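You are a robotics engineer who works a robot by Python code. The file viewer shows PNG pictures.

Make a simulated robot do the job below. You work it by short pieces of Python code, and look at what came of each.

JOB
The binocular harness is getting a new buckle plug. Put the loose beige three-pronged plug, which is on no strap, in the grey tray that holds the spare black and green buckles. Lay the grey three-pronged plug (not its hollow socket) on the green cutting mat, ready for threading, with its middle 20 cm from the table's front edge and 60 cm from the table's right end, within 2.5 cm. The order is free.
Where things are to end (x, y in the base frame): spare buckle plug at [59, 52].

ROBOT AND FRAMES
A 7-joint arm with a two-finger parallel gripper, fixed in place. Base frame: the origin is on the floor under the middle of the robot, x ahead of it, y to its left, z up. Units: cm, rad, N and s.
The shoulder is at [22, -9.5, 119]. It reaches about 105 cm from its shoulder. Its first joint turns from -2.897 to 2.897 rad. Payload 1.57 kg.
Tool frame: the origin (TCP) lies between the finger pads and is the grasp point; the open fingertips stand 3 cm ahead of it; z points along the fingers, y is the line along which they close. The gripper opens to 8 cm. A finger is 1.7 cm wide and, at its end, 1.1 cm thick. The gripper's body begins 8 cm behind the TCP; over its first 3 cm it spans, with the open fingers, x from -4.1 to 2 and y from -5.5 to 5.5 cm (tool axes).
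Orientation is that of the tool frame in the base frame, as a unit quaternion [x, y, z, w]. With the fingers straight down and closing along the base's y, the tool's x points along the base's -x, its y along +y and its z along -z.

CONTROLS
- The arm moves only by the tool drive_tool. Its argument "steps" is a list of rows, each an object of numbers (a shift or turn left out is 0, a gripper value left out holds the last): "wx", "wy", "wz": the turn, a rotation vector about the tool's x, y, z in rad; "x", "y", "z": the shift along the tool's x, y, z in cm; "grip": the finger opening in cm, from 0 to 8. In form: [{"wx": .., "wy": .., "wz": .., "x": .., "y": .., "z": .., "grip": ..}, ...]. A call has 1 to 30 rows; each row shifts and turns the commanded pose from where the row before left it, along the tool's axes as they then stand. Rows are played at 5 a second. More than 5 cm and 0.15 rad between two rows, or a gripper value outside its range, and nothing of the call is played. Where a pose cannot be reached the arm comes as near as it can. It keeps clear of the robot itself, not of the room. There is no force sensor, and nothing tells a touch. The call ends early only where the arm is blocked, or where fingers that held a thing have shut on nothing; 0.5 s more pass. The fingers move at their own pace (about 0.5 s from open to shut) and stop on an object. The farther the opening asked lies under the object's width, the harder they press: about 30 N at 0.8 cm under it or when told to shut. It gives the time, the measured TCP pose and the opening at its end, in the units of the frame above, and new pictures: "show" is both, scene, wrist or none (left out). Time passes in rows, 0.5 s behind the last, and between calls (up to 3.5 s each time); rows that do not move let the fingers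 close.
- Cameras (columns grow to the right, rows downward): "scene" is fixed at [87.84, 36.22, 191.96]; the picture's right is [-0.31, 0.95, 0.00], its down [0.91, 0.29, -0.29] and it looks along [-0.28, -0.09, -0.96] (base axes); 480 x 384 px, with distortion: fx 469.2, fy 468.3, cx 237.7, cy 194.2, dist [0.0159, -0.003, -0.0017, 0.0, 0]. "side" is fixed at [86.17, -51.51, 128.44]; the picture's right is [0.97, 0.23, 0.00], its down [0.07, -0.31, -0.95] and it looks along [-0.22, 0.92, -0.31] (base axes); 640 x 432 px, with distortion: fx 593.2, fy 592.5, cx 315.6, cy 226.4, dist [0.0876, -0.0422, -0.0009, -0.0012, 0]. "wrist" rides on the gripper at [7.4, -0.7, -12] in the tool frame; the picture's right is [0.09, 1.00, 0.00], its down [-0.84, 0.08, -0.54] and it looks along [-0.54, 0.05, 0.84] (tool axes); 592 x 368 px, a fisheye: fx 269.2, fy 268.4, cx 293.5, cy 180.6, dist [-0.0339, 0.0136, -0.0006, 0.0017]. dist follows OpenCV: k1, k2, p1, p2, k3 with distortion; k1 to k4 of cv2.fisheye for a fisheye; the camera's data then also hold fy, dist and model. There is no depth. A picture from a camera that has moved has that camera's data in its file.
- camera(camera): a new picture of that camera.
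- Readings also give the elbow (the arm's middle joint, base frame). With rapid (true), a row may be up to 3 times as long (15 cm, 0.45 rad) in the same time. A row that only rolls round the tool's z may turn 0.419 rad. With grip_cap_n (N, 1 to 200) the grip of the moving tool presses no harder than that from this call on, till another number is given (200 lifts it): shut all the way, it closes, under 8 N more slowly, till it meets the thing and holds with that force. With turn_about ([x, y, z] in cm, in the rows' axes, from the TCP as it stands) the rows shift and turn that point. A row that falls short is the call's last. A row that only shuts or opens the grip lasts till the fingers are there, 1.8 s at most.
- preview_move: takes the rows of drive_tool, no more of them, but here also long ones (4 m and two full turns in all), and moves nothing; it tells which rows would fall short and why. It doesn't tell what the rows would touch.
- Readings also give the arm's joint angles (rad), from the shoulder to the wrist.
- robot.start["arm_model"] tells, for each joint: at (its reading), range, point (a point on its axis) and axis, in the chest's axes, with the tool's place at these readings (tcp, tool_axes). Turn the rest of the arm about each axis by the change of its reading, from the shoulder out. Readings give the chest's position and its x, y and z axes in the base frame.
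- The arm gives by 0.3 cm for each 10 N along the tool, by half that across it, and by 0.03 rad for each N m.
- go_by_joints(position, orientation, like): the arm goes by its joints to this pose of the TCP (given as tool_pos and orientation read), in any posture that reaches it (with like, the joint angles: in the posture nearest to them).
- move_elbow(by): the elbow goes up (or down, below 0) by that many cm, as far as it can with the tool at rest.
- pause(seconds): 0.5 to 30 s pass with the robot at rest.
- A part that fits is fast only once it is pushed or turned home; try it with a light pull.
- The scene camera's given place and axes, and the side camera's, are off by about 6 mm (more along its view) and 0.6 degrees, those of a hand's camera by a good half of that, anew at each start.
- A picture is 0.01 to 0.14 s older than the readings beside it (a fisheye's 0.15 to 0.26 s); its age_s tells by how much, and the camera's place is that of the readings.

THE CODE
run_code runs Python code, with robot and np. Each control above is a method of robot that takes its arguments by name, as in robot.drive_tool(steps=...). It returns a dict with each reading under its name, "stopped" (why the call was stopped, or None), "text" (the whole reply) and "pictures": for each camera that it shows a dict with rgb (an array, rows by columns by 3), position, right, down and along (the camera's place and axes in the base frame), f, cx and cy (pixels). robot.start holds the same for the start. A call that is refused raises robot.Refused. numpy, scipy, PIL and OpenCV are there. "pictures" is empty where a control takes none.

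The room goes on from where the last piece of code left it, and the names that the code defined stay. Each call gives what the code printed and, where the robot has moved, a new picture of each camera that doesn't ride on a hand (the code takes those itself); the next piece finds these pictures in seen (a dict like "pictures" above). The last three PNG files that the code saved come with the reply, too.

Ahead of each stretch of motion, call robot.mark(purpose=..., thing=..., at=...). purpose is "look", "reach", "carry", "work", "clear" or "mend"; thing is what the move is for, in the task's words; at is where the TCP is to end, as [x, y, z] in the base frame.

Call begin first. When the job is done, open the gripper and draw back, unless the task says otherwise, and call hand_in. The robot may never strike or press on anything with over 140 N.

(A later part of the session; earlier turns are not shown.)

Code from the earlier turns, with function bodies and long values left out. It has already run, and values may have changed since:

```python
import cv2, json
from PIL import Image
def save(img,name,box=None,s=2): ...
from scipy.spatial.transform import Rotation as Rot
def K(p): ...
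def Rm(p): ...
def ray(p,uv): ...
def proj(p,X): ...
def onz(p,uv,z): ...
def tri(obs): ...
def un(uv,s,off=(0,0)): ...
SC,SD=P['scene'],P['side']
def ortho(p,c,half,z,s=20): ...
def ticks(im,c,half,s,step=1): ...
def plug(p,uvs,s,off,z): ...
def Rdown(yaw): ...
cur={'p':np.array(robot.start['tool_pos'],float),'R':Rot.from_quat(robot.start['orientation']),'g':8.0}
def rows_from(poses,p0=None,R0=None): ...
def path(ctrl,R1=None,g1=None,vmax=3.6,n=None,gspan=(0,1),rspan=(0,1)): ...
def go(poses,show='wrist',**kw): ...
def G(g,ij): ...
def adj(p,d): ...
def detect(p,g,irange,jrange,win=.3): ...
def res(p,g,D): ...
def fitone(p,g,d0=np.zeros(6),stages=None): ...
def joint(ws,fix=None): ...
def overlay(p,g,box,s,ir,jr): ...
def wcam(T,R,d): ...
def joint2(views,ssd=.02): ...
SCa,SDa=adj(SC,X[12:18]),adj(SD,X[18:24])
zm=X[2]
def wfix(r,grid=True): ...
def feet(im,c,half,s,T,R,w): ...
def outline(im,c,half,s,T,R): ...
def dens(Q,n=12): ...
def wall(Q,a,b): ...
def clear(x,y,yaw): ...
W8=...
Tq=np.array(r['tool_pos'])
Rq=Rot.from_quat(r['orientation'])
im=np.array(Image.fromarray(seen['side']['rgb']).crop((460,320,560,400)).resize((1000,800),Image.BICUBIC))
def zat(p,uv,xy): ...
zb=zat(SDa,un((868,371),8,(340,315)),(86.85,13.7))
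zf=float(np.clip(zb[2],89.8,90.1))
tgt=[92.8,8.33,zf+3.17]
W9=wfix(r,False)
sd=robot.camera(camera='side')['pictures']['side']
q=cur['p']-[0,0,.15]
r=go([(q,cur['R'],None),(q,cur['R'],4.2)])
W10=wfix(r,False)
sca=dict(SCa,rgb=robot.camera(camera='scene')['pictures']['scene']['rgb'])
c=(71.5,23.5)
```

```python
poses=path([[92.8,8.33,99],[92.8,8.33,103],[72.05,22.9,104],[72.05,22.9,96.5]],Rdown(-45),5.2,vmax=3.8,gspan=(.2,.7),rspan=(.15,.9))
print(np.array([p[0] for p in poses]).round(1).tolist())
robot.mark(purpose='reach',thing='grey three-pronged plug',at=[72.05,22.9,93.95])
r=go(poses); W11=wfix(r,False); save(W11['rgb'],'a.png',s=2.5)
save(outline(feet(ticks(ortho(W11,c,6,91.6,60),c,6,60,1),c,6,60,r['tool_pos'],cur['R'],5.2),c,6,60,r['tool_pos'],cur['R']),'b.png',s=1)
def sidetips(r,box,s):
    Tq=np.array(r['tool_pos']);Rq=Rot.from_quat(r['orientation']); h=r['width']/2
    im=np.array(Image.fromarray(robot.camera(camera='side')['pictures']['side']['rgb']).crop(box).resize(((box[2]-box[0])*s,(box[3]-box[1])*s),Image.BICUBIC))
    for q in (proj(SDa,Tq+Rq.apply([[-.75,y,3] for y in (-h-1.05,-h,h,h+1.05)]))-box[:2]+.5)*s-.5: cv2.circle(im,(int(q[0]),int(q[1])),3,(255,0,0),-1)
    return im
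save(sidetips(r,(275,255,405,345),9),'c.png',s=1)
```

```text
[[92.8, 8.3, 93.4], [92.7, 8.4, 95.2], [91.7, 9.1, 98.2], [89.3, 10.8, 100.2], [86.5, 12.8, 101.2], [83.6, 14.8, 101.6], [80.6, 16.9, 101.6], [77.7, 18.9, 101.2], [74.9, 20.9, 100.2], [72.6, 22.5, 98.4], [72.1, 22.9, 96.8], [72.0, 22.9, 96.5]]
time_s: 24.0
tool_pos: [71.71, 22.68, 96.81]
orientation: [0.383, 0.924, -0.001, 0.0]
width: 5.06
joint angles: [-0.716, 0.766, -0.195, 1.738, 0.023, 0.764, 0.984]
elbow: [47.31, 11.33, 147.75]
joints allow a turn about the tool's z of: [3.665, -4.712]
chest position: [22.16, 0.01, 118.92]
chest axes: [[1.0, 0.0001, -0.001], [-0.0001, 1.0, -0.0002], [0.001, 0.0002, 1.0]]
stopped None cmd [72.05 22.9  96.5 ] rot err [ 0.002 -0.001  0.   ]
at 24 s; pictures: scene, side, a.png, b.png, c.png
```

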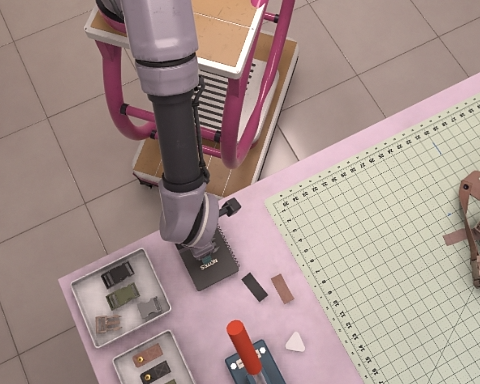

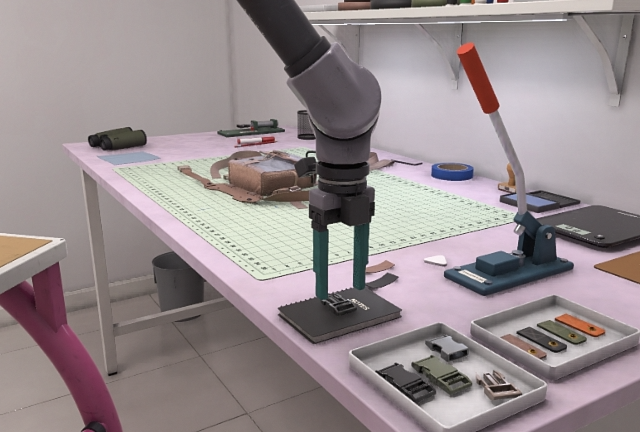

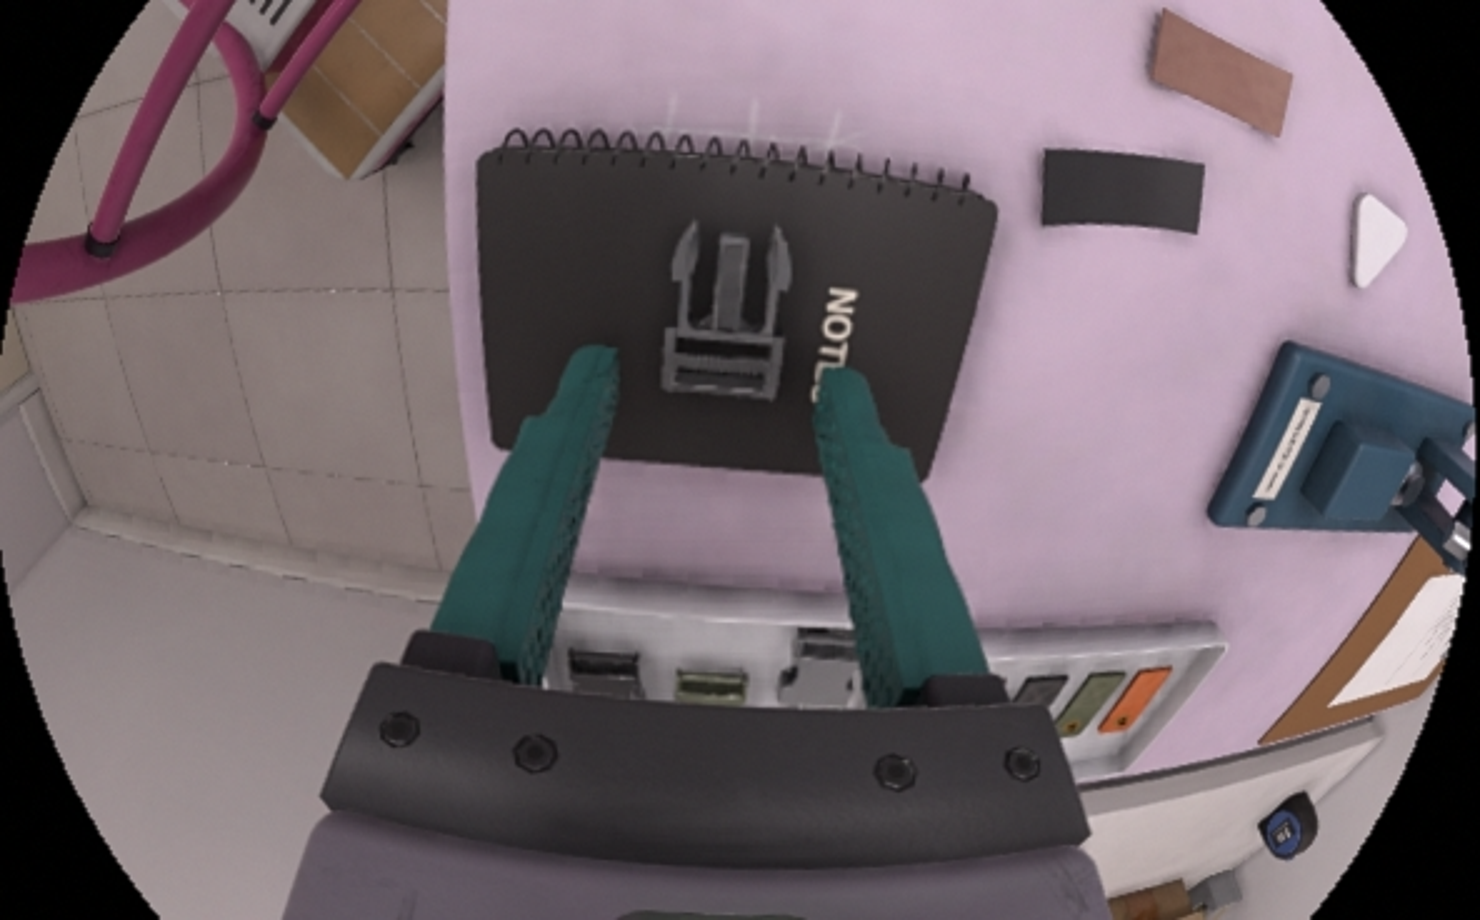

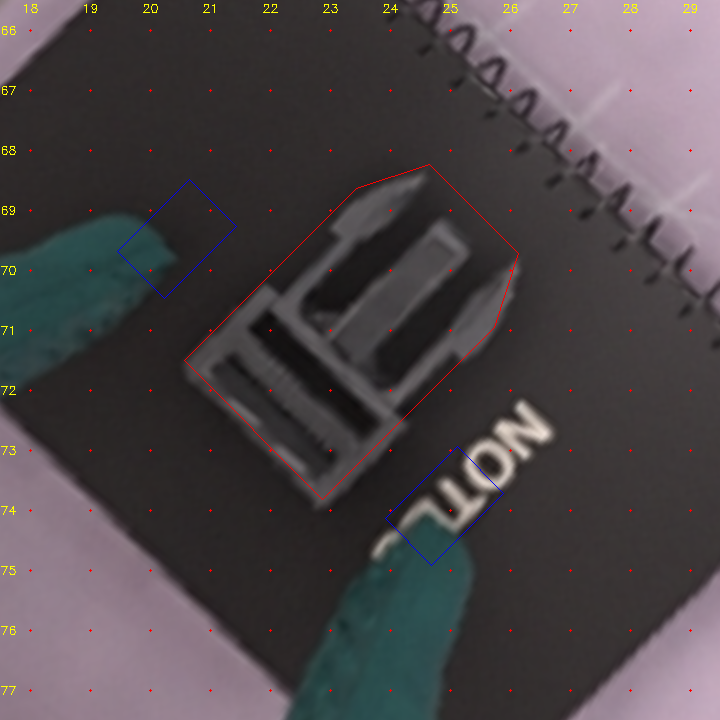

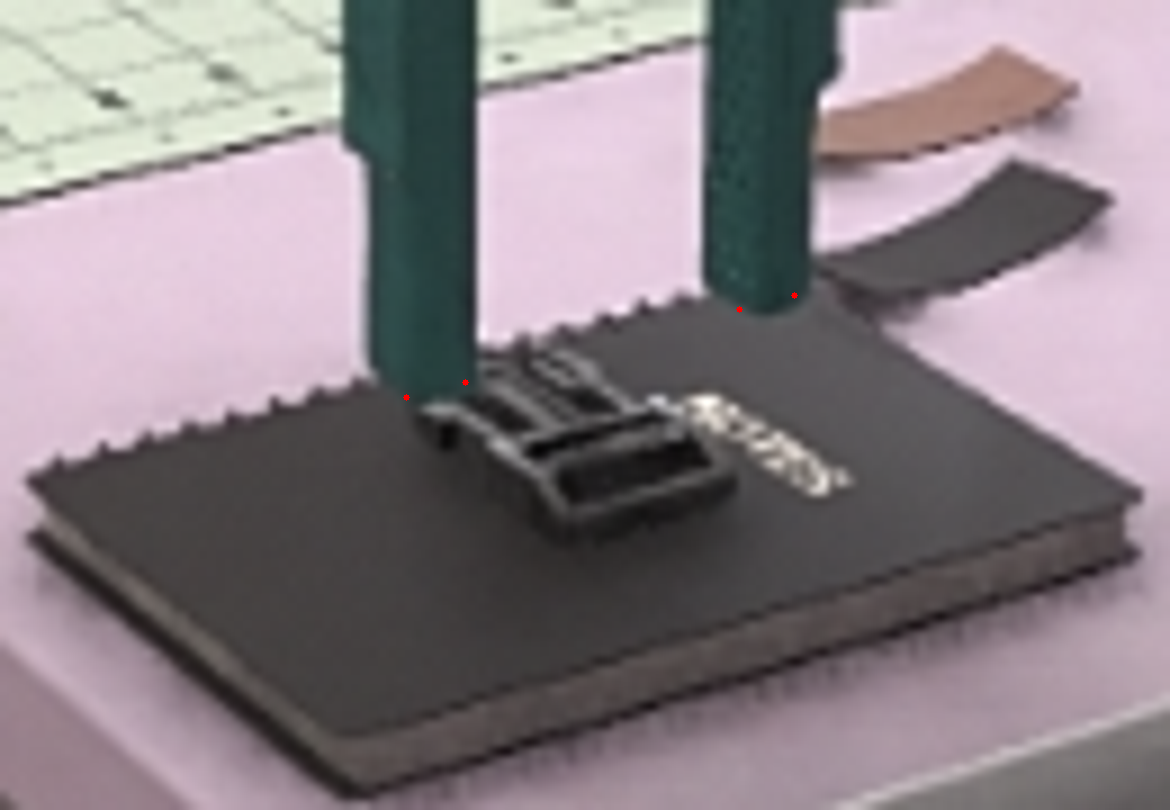

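```python
print('notes',tri([(SCa,un((588,710),12,(160,205))),(SDa,un((765,445),9,(275,255)))]))
r=go(path([[72.15,22.82,93.82]],n=4))
W12=wfix(r,False); save(W12['rgb'],'a.png',(190,60,390,230),5); save(sidetips(r,(275,255,405,345),9),'b.png',s=1)
```

```text
notes (array([74.26, 25.24, 90.9 ]), [0.02, 0.02])
time_s: 25.0
tool_pos: [71.91, 22.57, 94.33]
orientation: [0.383, 0.924, 0.0, 0.0]
width: 5.05
joint angles: [-0.705, 0.812, -0.185, 1.735, 0.047, 0.716, 0.988]
elbow: [48.2, 12.18, 146.18]
joints allow a turn about the tool's z of: [3.491, -4.712]
chest position: [22.15, 0.0, 118.92]
chest axes: [[1.0, 0.0, -0.0009], [0.0, 1.0, -0.0002], [0.0009, 0.0002, 1.0]]
stopped None cmd [72.15 22.82 93.82] rot err [0. 0. 0.]
at 25 s; pictures: scene, side, a.png, b.png
```

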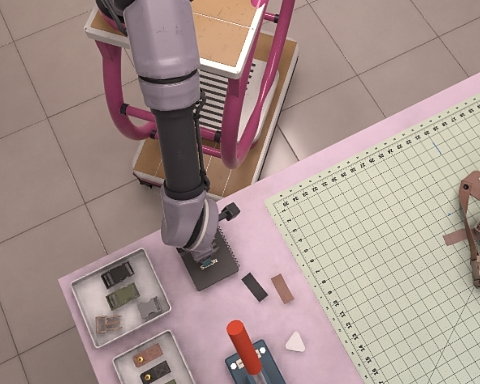

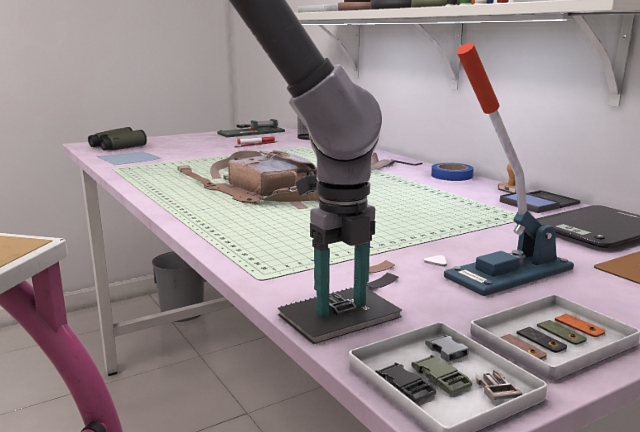

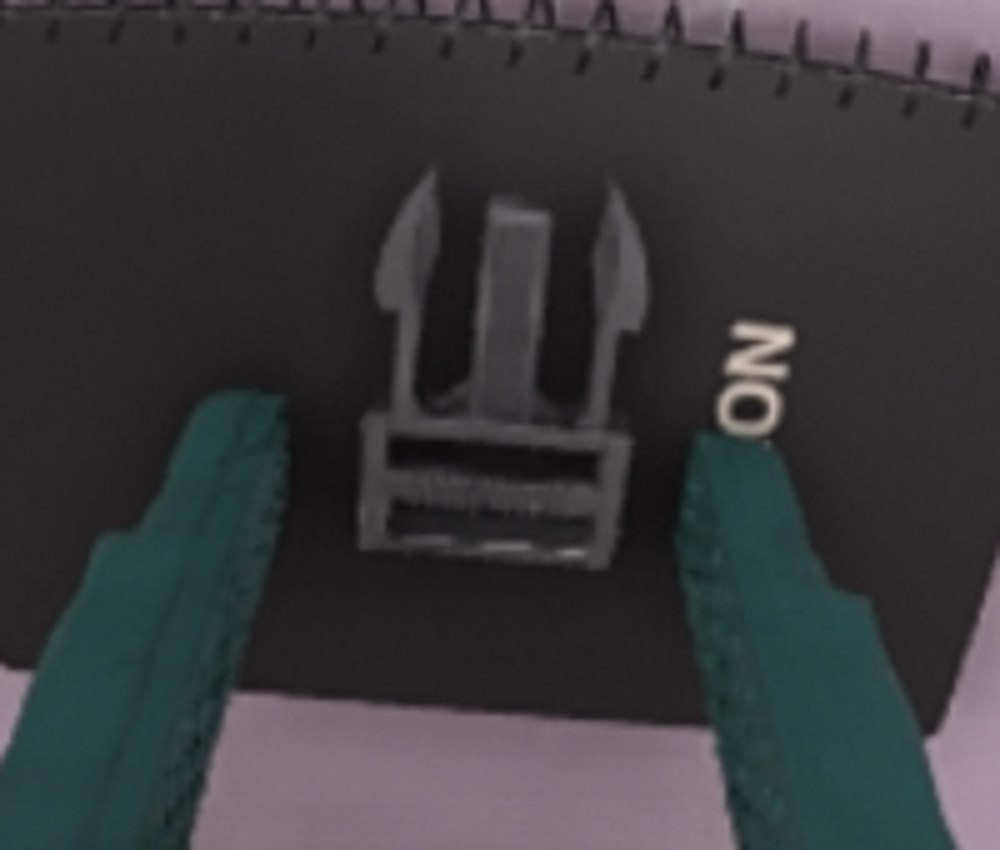

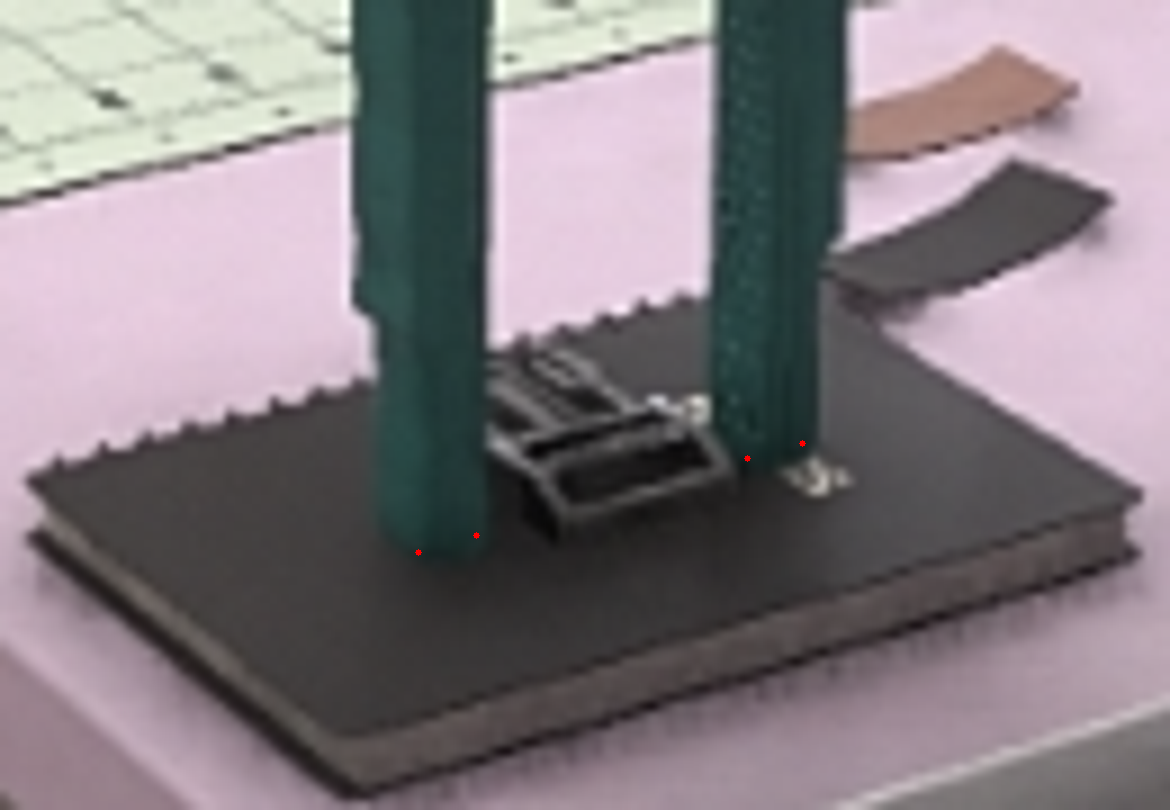

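```python
r=go([(cur['p'],cur['R'],0.0)],grip_cap_n=15)
W13=wfix(r,False)
zt=89.65
c0=onz(SCa,un((174,838),3),zt); e1=onz(SCa,un((1439,217),3),zt); u=(e1-c0)/np.linalg.norm(e1-c0); vv=np.array([u[1],-u[0],0]); print('target',c0+60*u+20*vv)
if 3.0<r['width']<3.5:
    robot.mark(purpose='carry',thing='grey three-pronged plug',at=[59.65,51.2,93.1])
    r=go(path([[72.15,22.82,100],[71,25,103],[59.65,51.2,103],[59.65,51.2,94.8]],vmax=4.2))
    W14=wfix(r); save(W14['rgb'],'a.png',s=2)
    save(np.hstack([W13['rgb'][60:230,190:390],W14['rgb'][60:230,190:390]]),'b.png',s=4)
```

```text
time_s: 26.4
tool_pos: [71.93, 22.57, 94.33]
orientation: [0.383, 0.924, 0.0, 0.0]
width: 3.28
joint angles: [-0.703, 0.812, -0.185, 1.735, 0.047, 0.716, 0.986]
elbow: [48.2, 12.18, 146.18]
joints allow a turn about the tool's z of: [3.491, -4.712]
chest position: [22.15, 0.0, 118.92]
chest axes: [[1.0, 0.0, -0.0009], [0.0, 1.0, -0.0002], [0.0009, 0.0002, 1.0]]
stopped None cmd [72.15 22.82 93.82] rot err [0. 0. 0.]
target [58.74154479 51.84402203 89.65      ]
time_s: 29.7
tool_pos: [59.47, 50.82, 95.06]
orientation: [0.383, 0.924, -0.001, 0.0]
width: 3.28
joint angles: [-1.138, 1.009, -0.22, 1.267, -0.04, 1.042, 1.374]
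elbow: [39.12, 25.29, 138.71]
joints allow a turn about the tool's z of: [2.967, -4.887]
chest position: [22.1, 0.11, 118.9]
chest axes: [[1.0, 0.0001, -0.0009], [-0.0001, 1.0, -0.0008], [0.0009, 0.0008, 1.0]]
stopped None cmd [59.65 51.2  94.8 ] rot err [ 0.002 -0.001  0.   ]
146 rms 0.0990389838898541 [ 0.2284 -0.151  -0.1044  0.0014  0.0019  0.0001]
true-minus-read [0.   0.29 0.01]
at 30 s; pictures: scene, side, a.png, b.png
```

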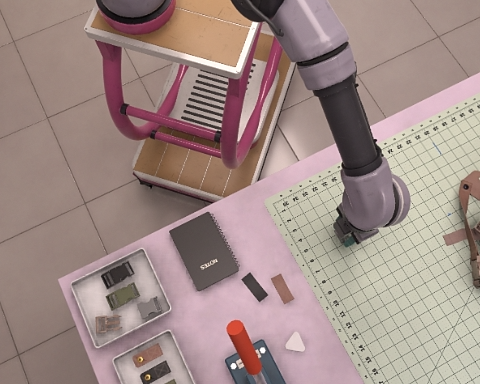

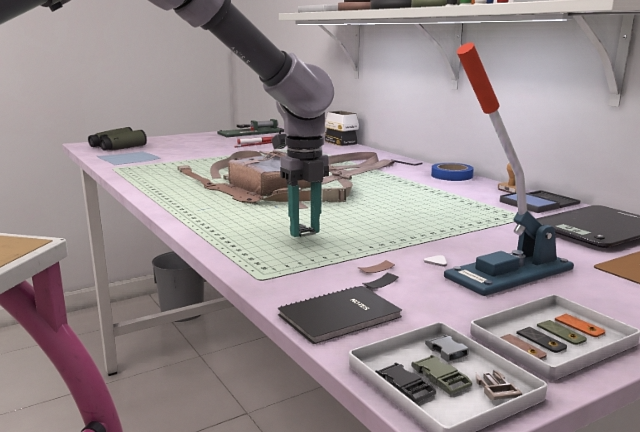

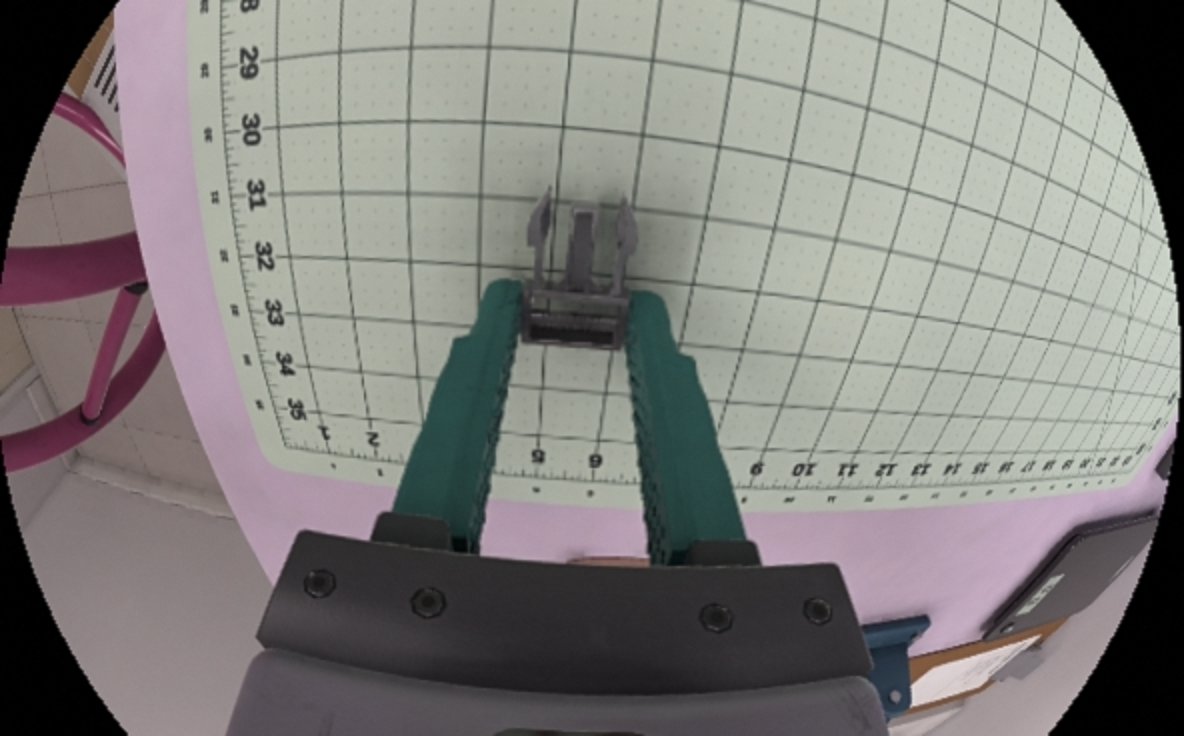

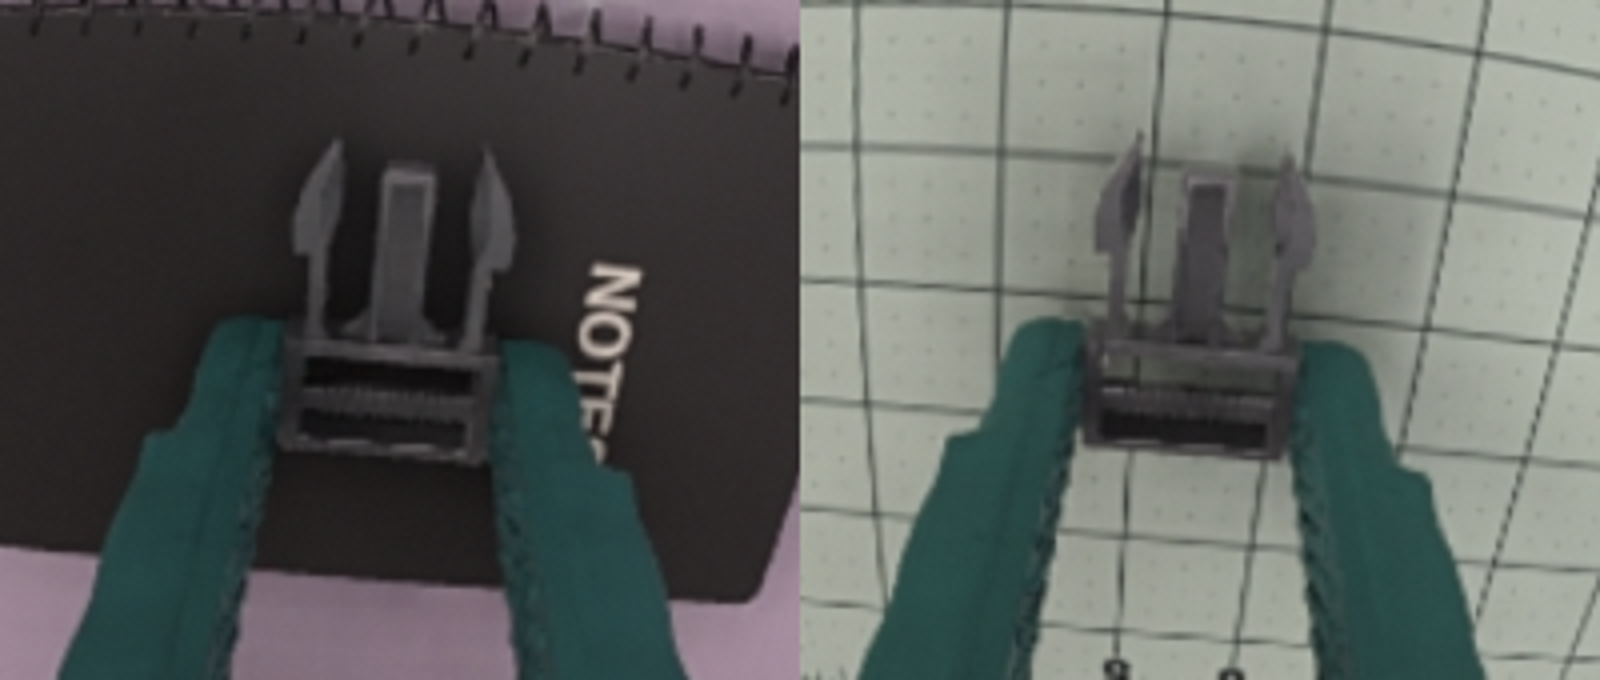

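```python
r=go(path([[59.75,51.2,92.9]],n=3),show='none')
if r['stopped'] is None and r['tool_pos'][2]<93.45:
    robot.mark(purpose='clear',thing='grey three-pronged plug',at=[50,50,112])
    r=go([(cur['p'],cur['R'],5.5)])
W15=wfix(r); save(W15['rgb'],'a.png',(190,60,390,230),5)
```

```text
time_s: 30.8
tool_pos: [59.7, 51.0, 93.31]
orientation: [0.383, 0.924, -0.001, 0.0]
width: 3.28
joint angles: [-1.133, 1.038, -0.216, 1.255, -0.03, 1.021, 1.377]
elbow: [39.6, 26.02, 137.77]
joints allow a turn about the tool's z of: [2.443, -4.887]
chest position: [22.1, 0.11, 118.9]
chest axes: [[1.0, 0.0, -0.0009], [0.0, 1.0, -0.0009], [0.0009, 0.0009, 1.0]]
stopped None cmd [59.75 51.2  92.9 ] rot err [ 0.002 -0.001  0.   ]
time_s: 31.3
tool_pos: [59.72, 50.95, 93.26]
orientation: [0.383, 0.924, -0.001, 0.0]
width: 5.56
joint angles: [-1.131, 1.038, -0.215, 1.255, -0.03, 1.021, 1.375]
elbow: [39.55, 25.81, 137.84]
joints allow a turn about the tool's z of: [2.443, -4.887]
chest position: [22.1, 0.11, 118.9]
chest axes: [[1.0, 0.0, -0.0009], [0.0, 1.0, -0.0009], [0.0009, 0.0009, 1.0]]
stopped None cmd [59.75 51.2  92.9 ] rot err [ 0.002 -0.001  0.   ]
134 rms 0.09143813836442313 [ 0.0896 -0.0266  0.0421  0.0015  0.0002 -0.0002]
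true-minus-read [ 0.06  0.07 -0.05]
at 31 s; pictures: scene, side, a.png
```

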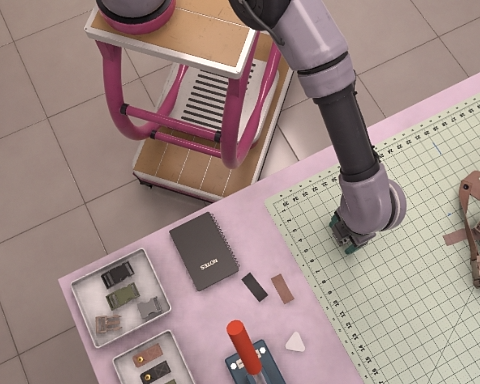

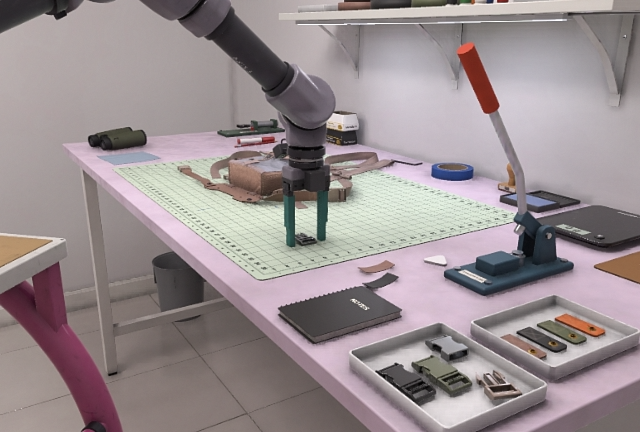

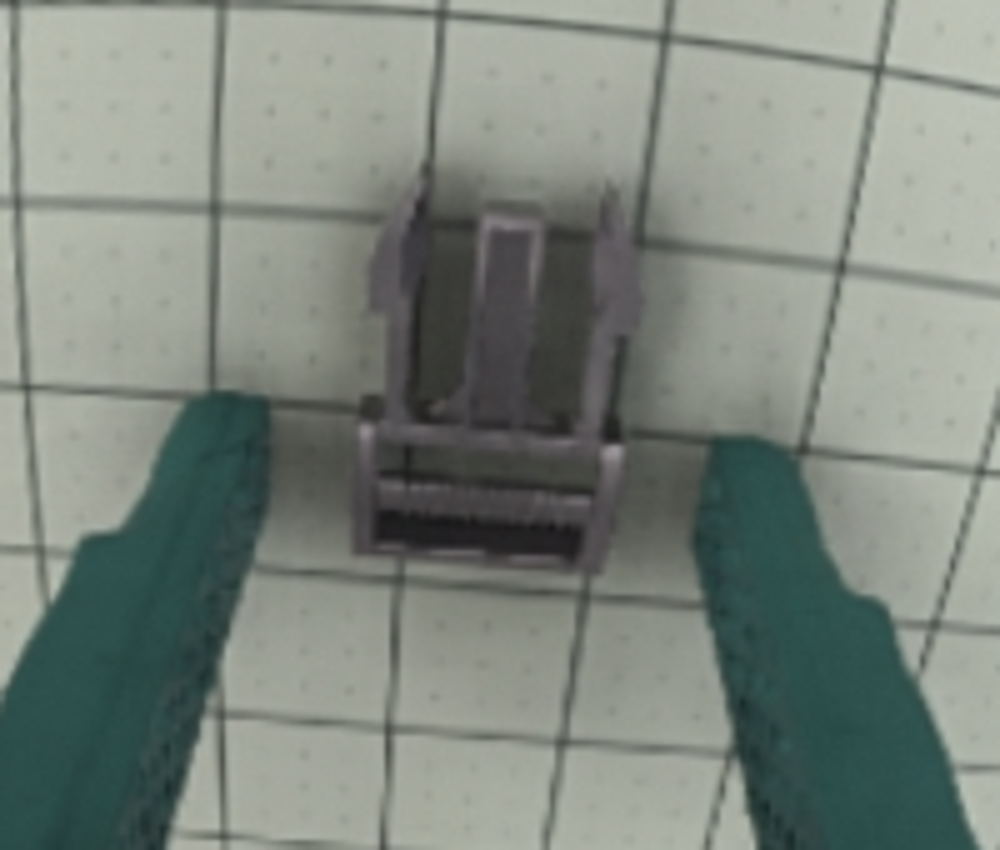

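```python
robot.mark(purpose='clear',thing='grey three-pronged plug',at=[50,50,112])
r=go(path([[59.75,51.2,104],[50,50,112]],g1=8.0,vmax=4.2,gspan=(.1,.7)))
sca=dict(SCa,rgb=robot.camera(camera='scene')['pictures']['scene']['rgb'])
c=(59,52); a=ticks(ortho(sca,c,6,zm+.6,50),c,6,50,1); c=(87,10); b=ticks(ortho(sca,c,12,90.8,25),c,12,25,2)
save(np.hstack([a,b]),'a.png',s=1)
plug(W15,[(352,552),(602,574),(427,168),(608,185)],5,(190,60),zm+.5)
save(np.hstack([SC['rgb'],sca['rgb'],np.clip(np.abs(SC['rgb'].astype(int)-sca['rgb'].astype(int))*3,0,255)]),'b.png',s=1.25)
```

```text
time_s: 33.7
tool_pos: [50.11, 49.51, 112.24]
orientation: [0.383, 0.924, 0.001, 0.001]
width: 7.83
joint angles: [-1.299, 0.675, -0.269, 1.438, -0.15, 1.236, 1.436]
elbow: [30.98, 19.46, 150.26]
joints allow a turn about the tool's z of: [3.142, -4.887]
chest position: [22.09, 0.09, 118.9]
chest axes: [[1.0, 0.0, -0.0008], [0.0, 1.0, -0.0007], [0.0008, 0.0007, 1.0]]
stopped None cmd [ 50.  50. 112.] rot err [-0.003 -0.001  0.   ]
base [60.65 50.14 90.43] tip [56.99 53.81 90.43] mid [58.82 51.97 90.43] len 5.18 w 3.27 tipw 2.06 head 134.9 edge 44.7
at 34 s; pictures: scene, side, a.png, b.png
```

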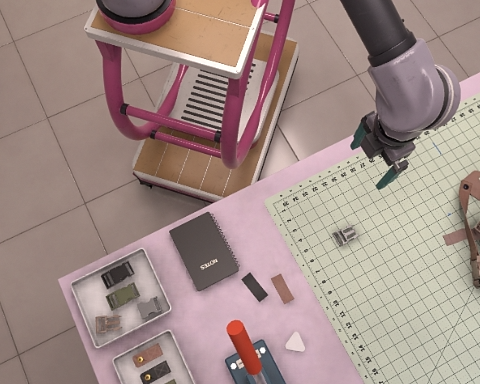

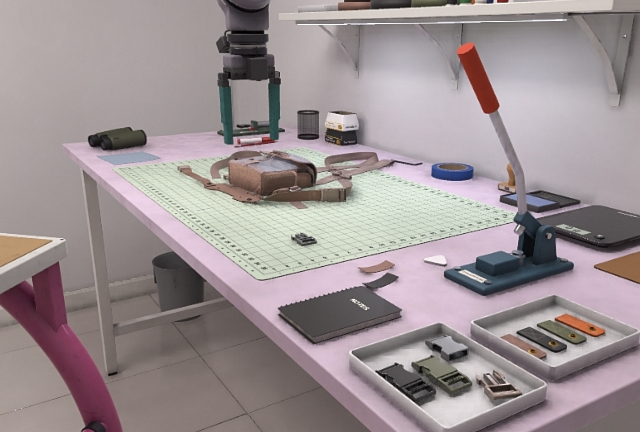

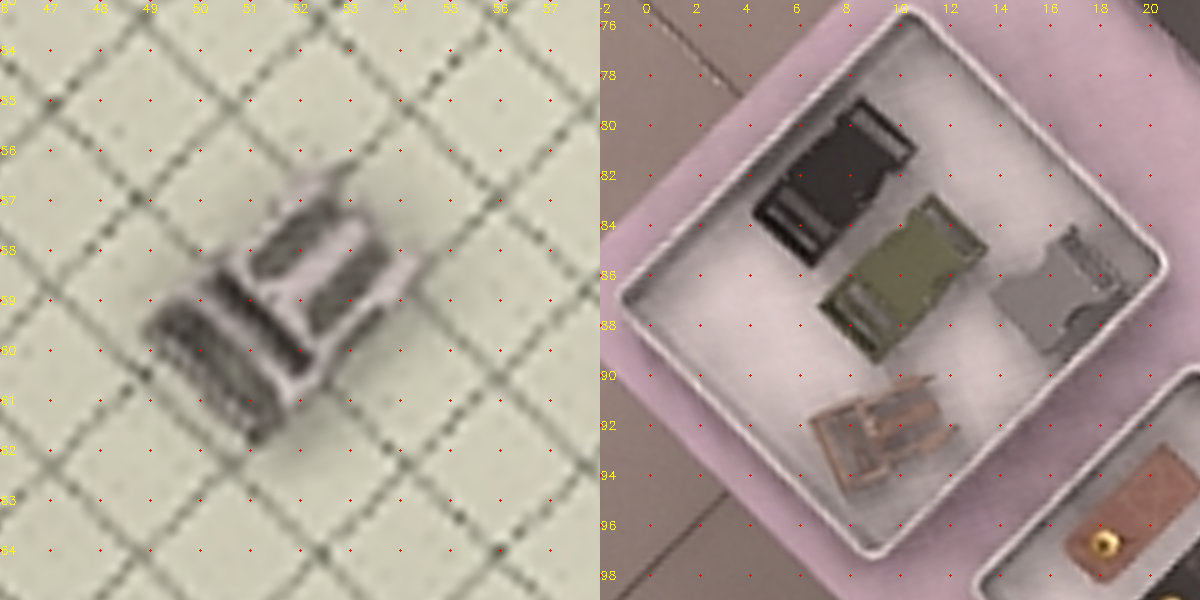

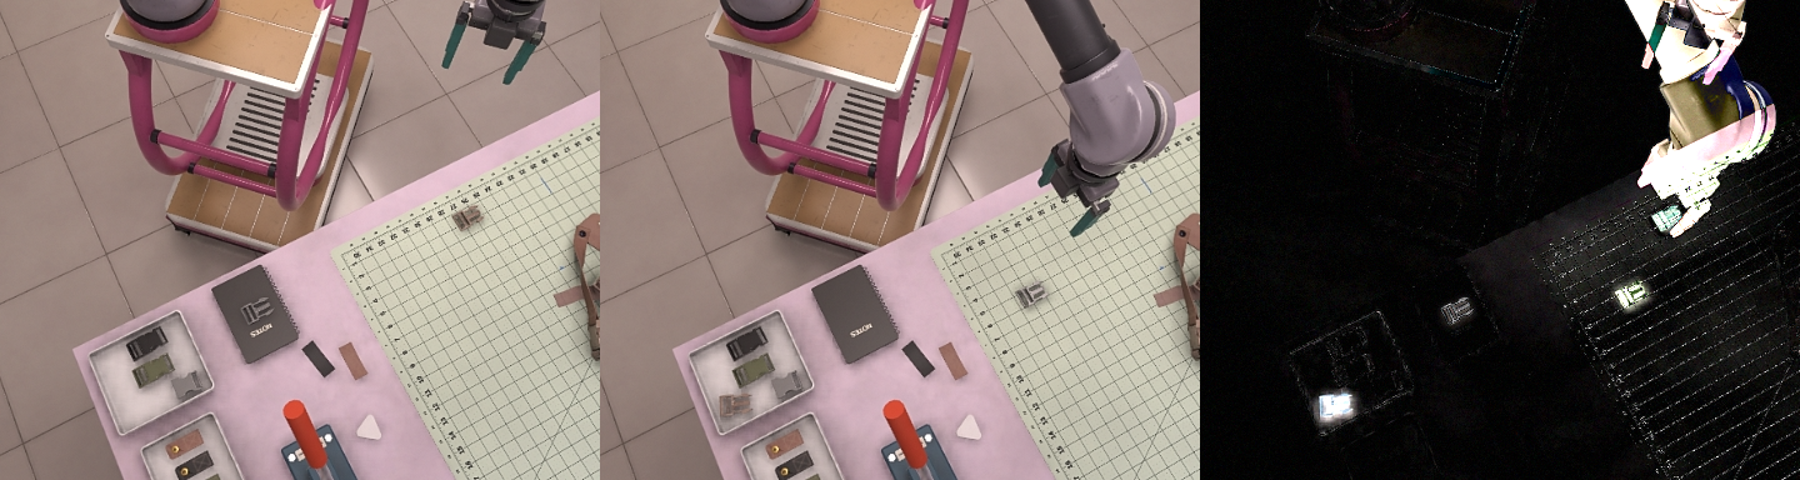

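Request:
hand_in()

```text
Handed in.
```

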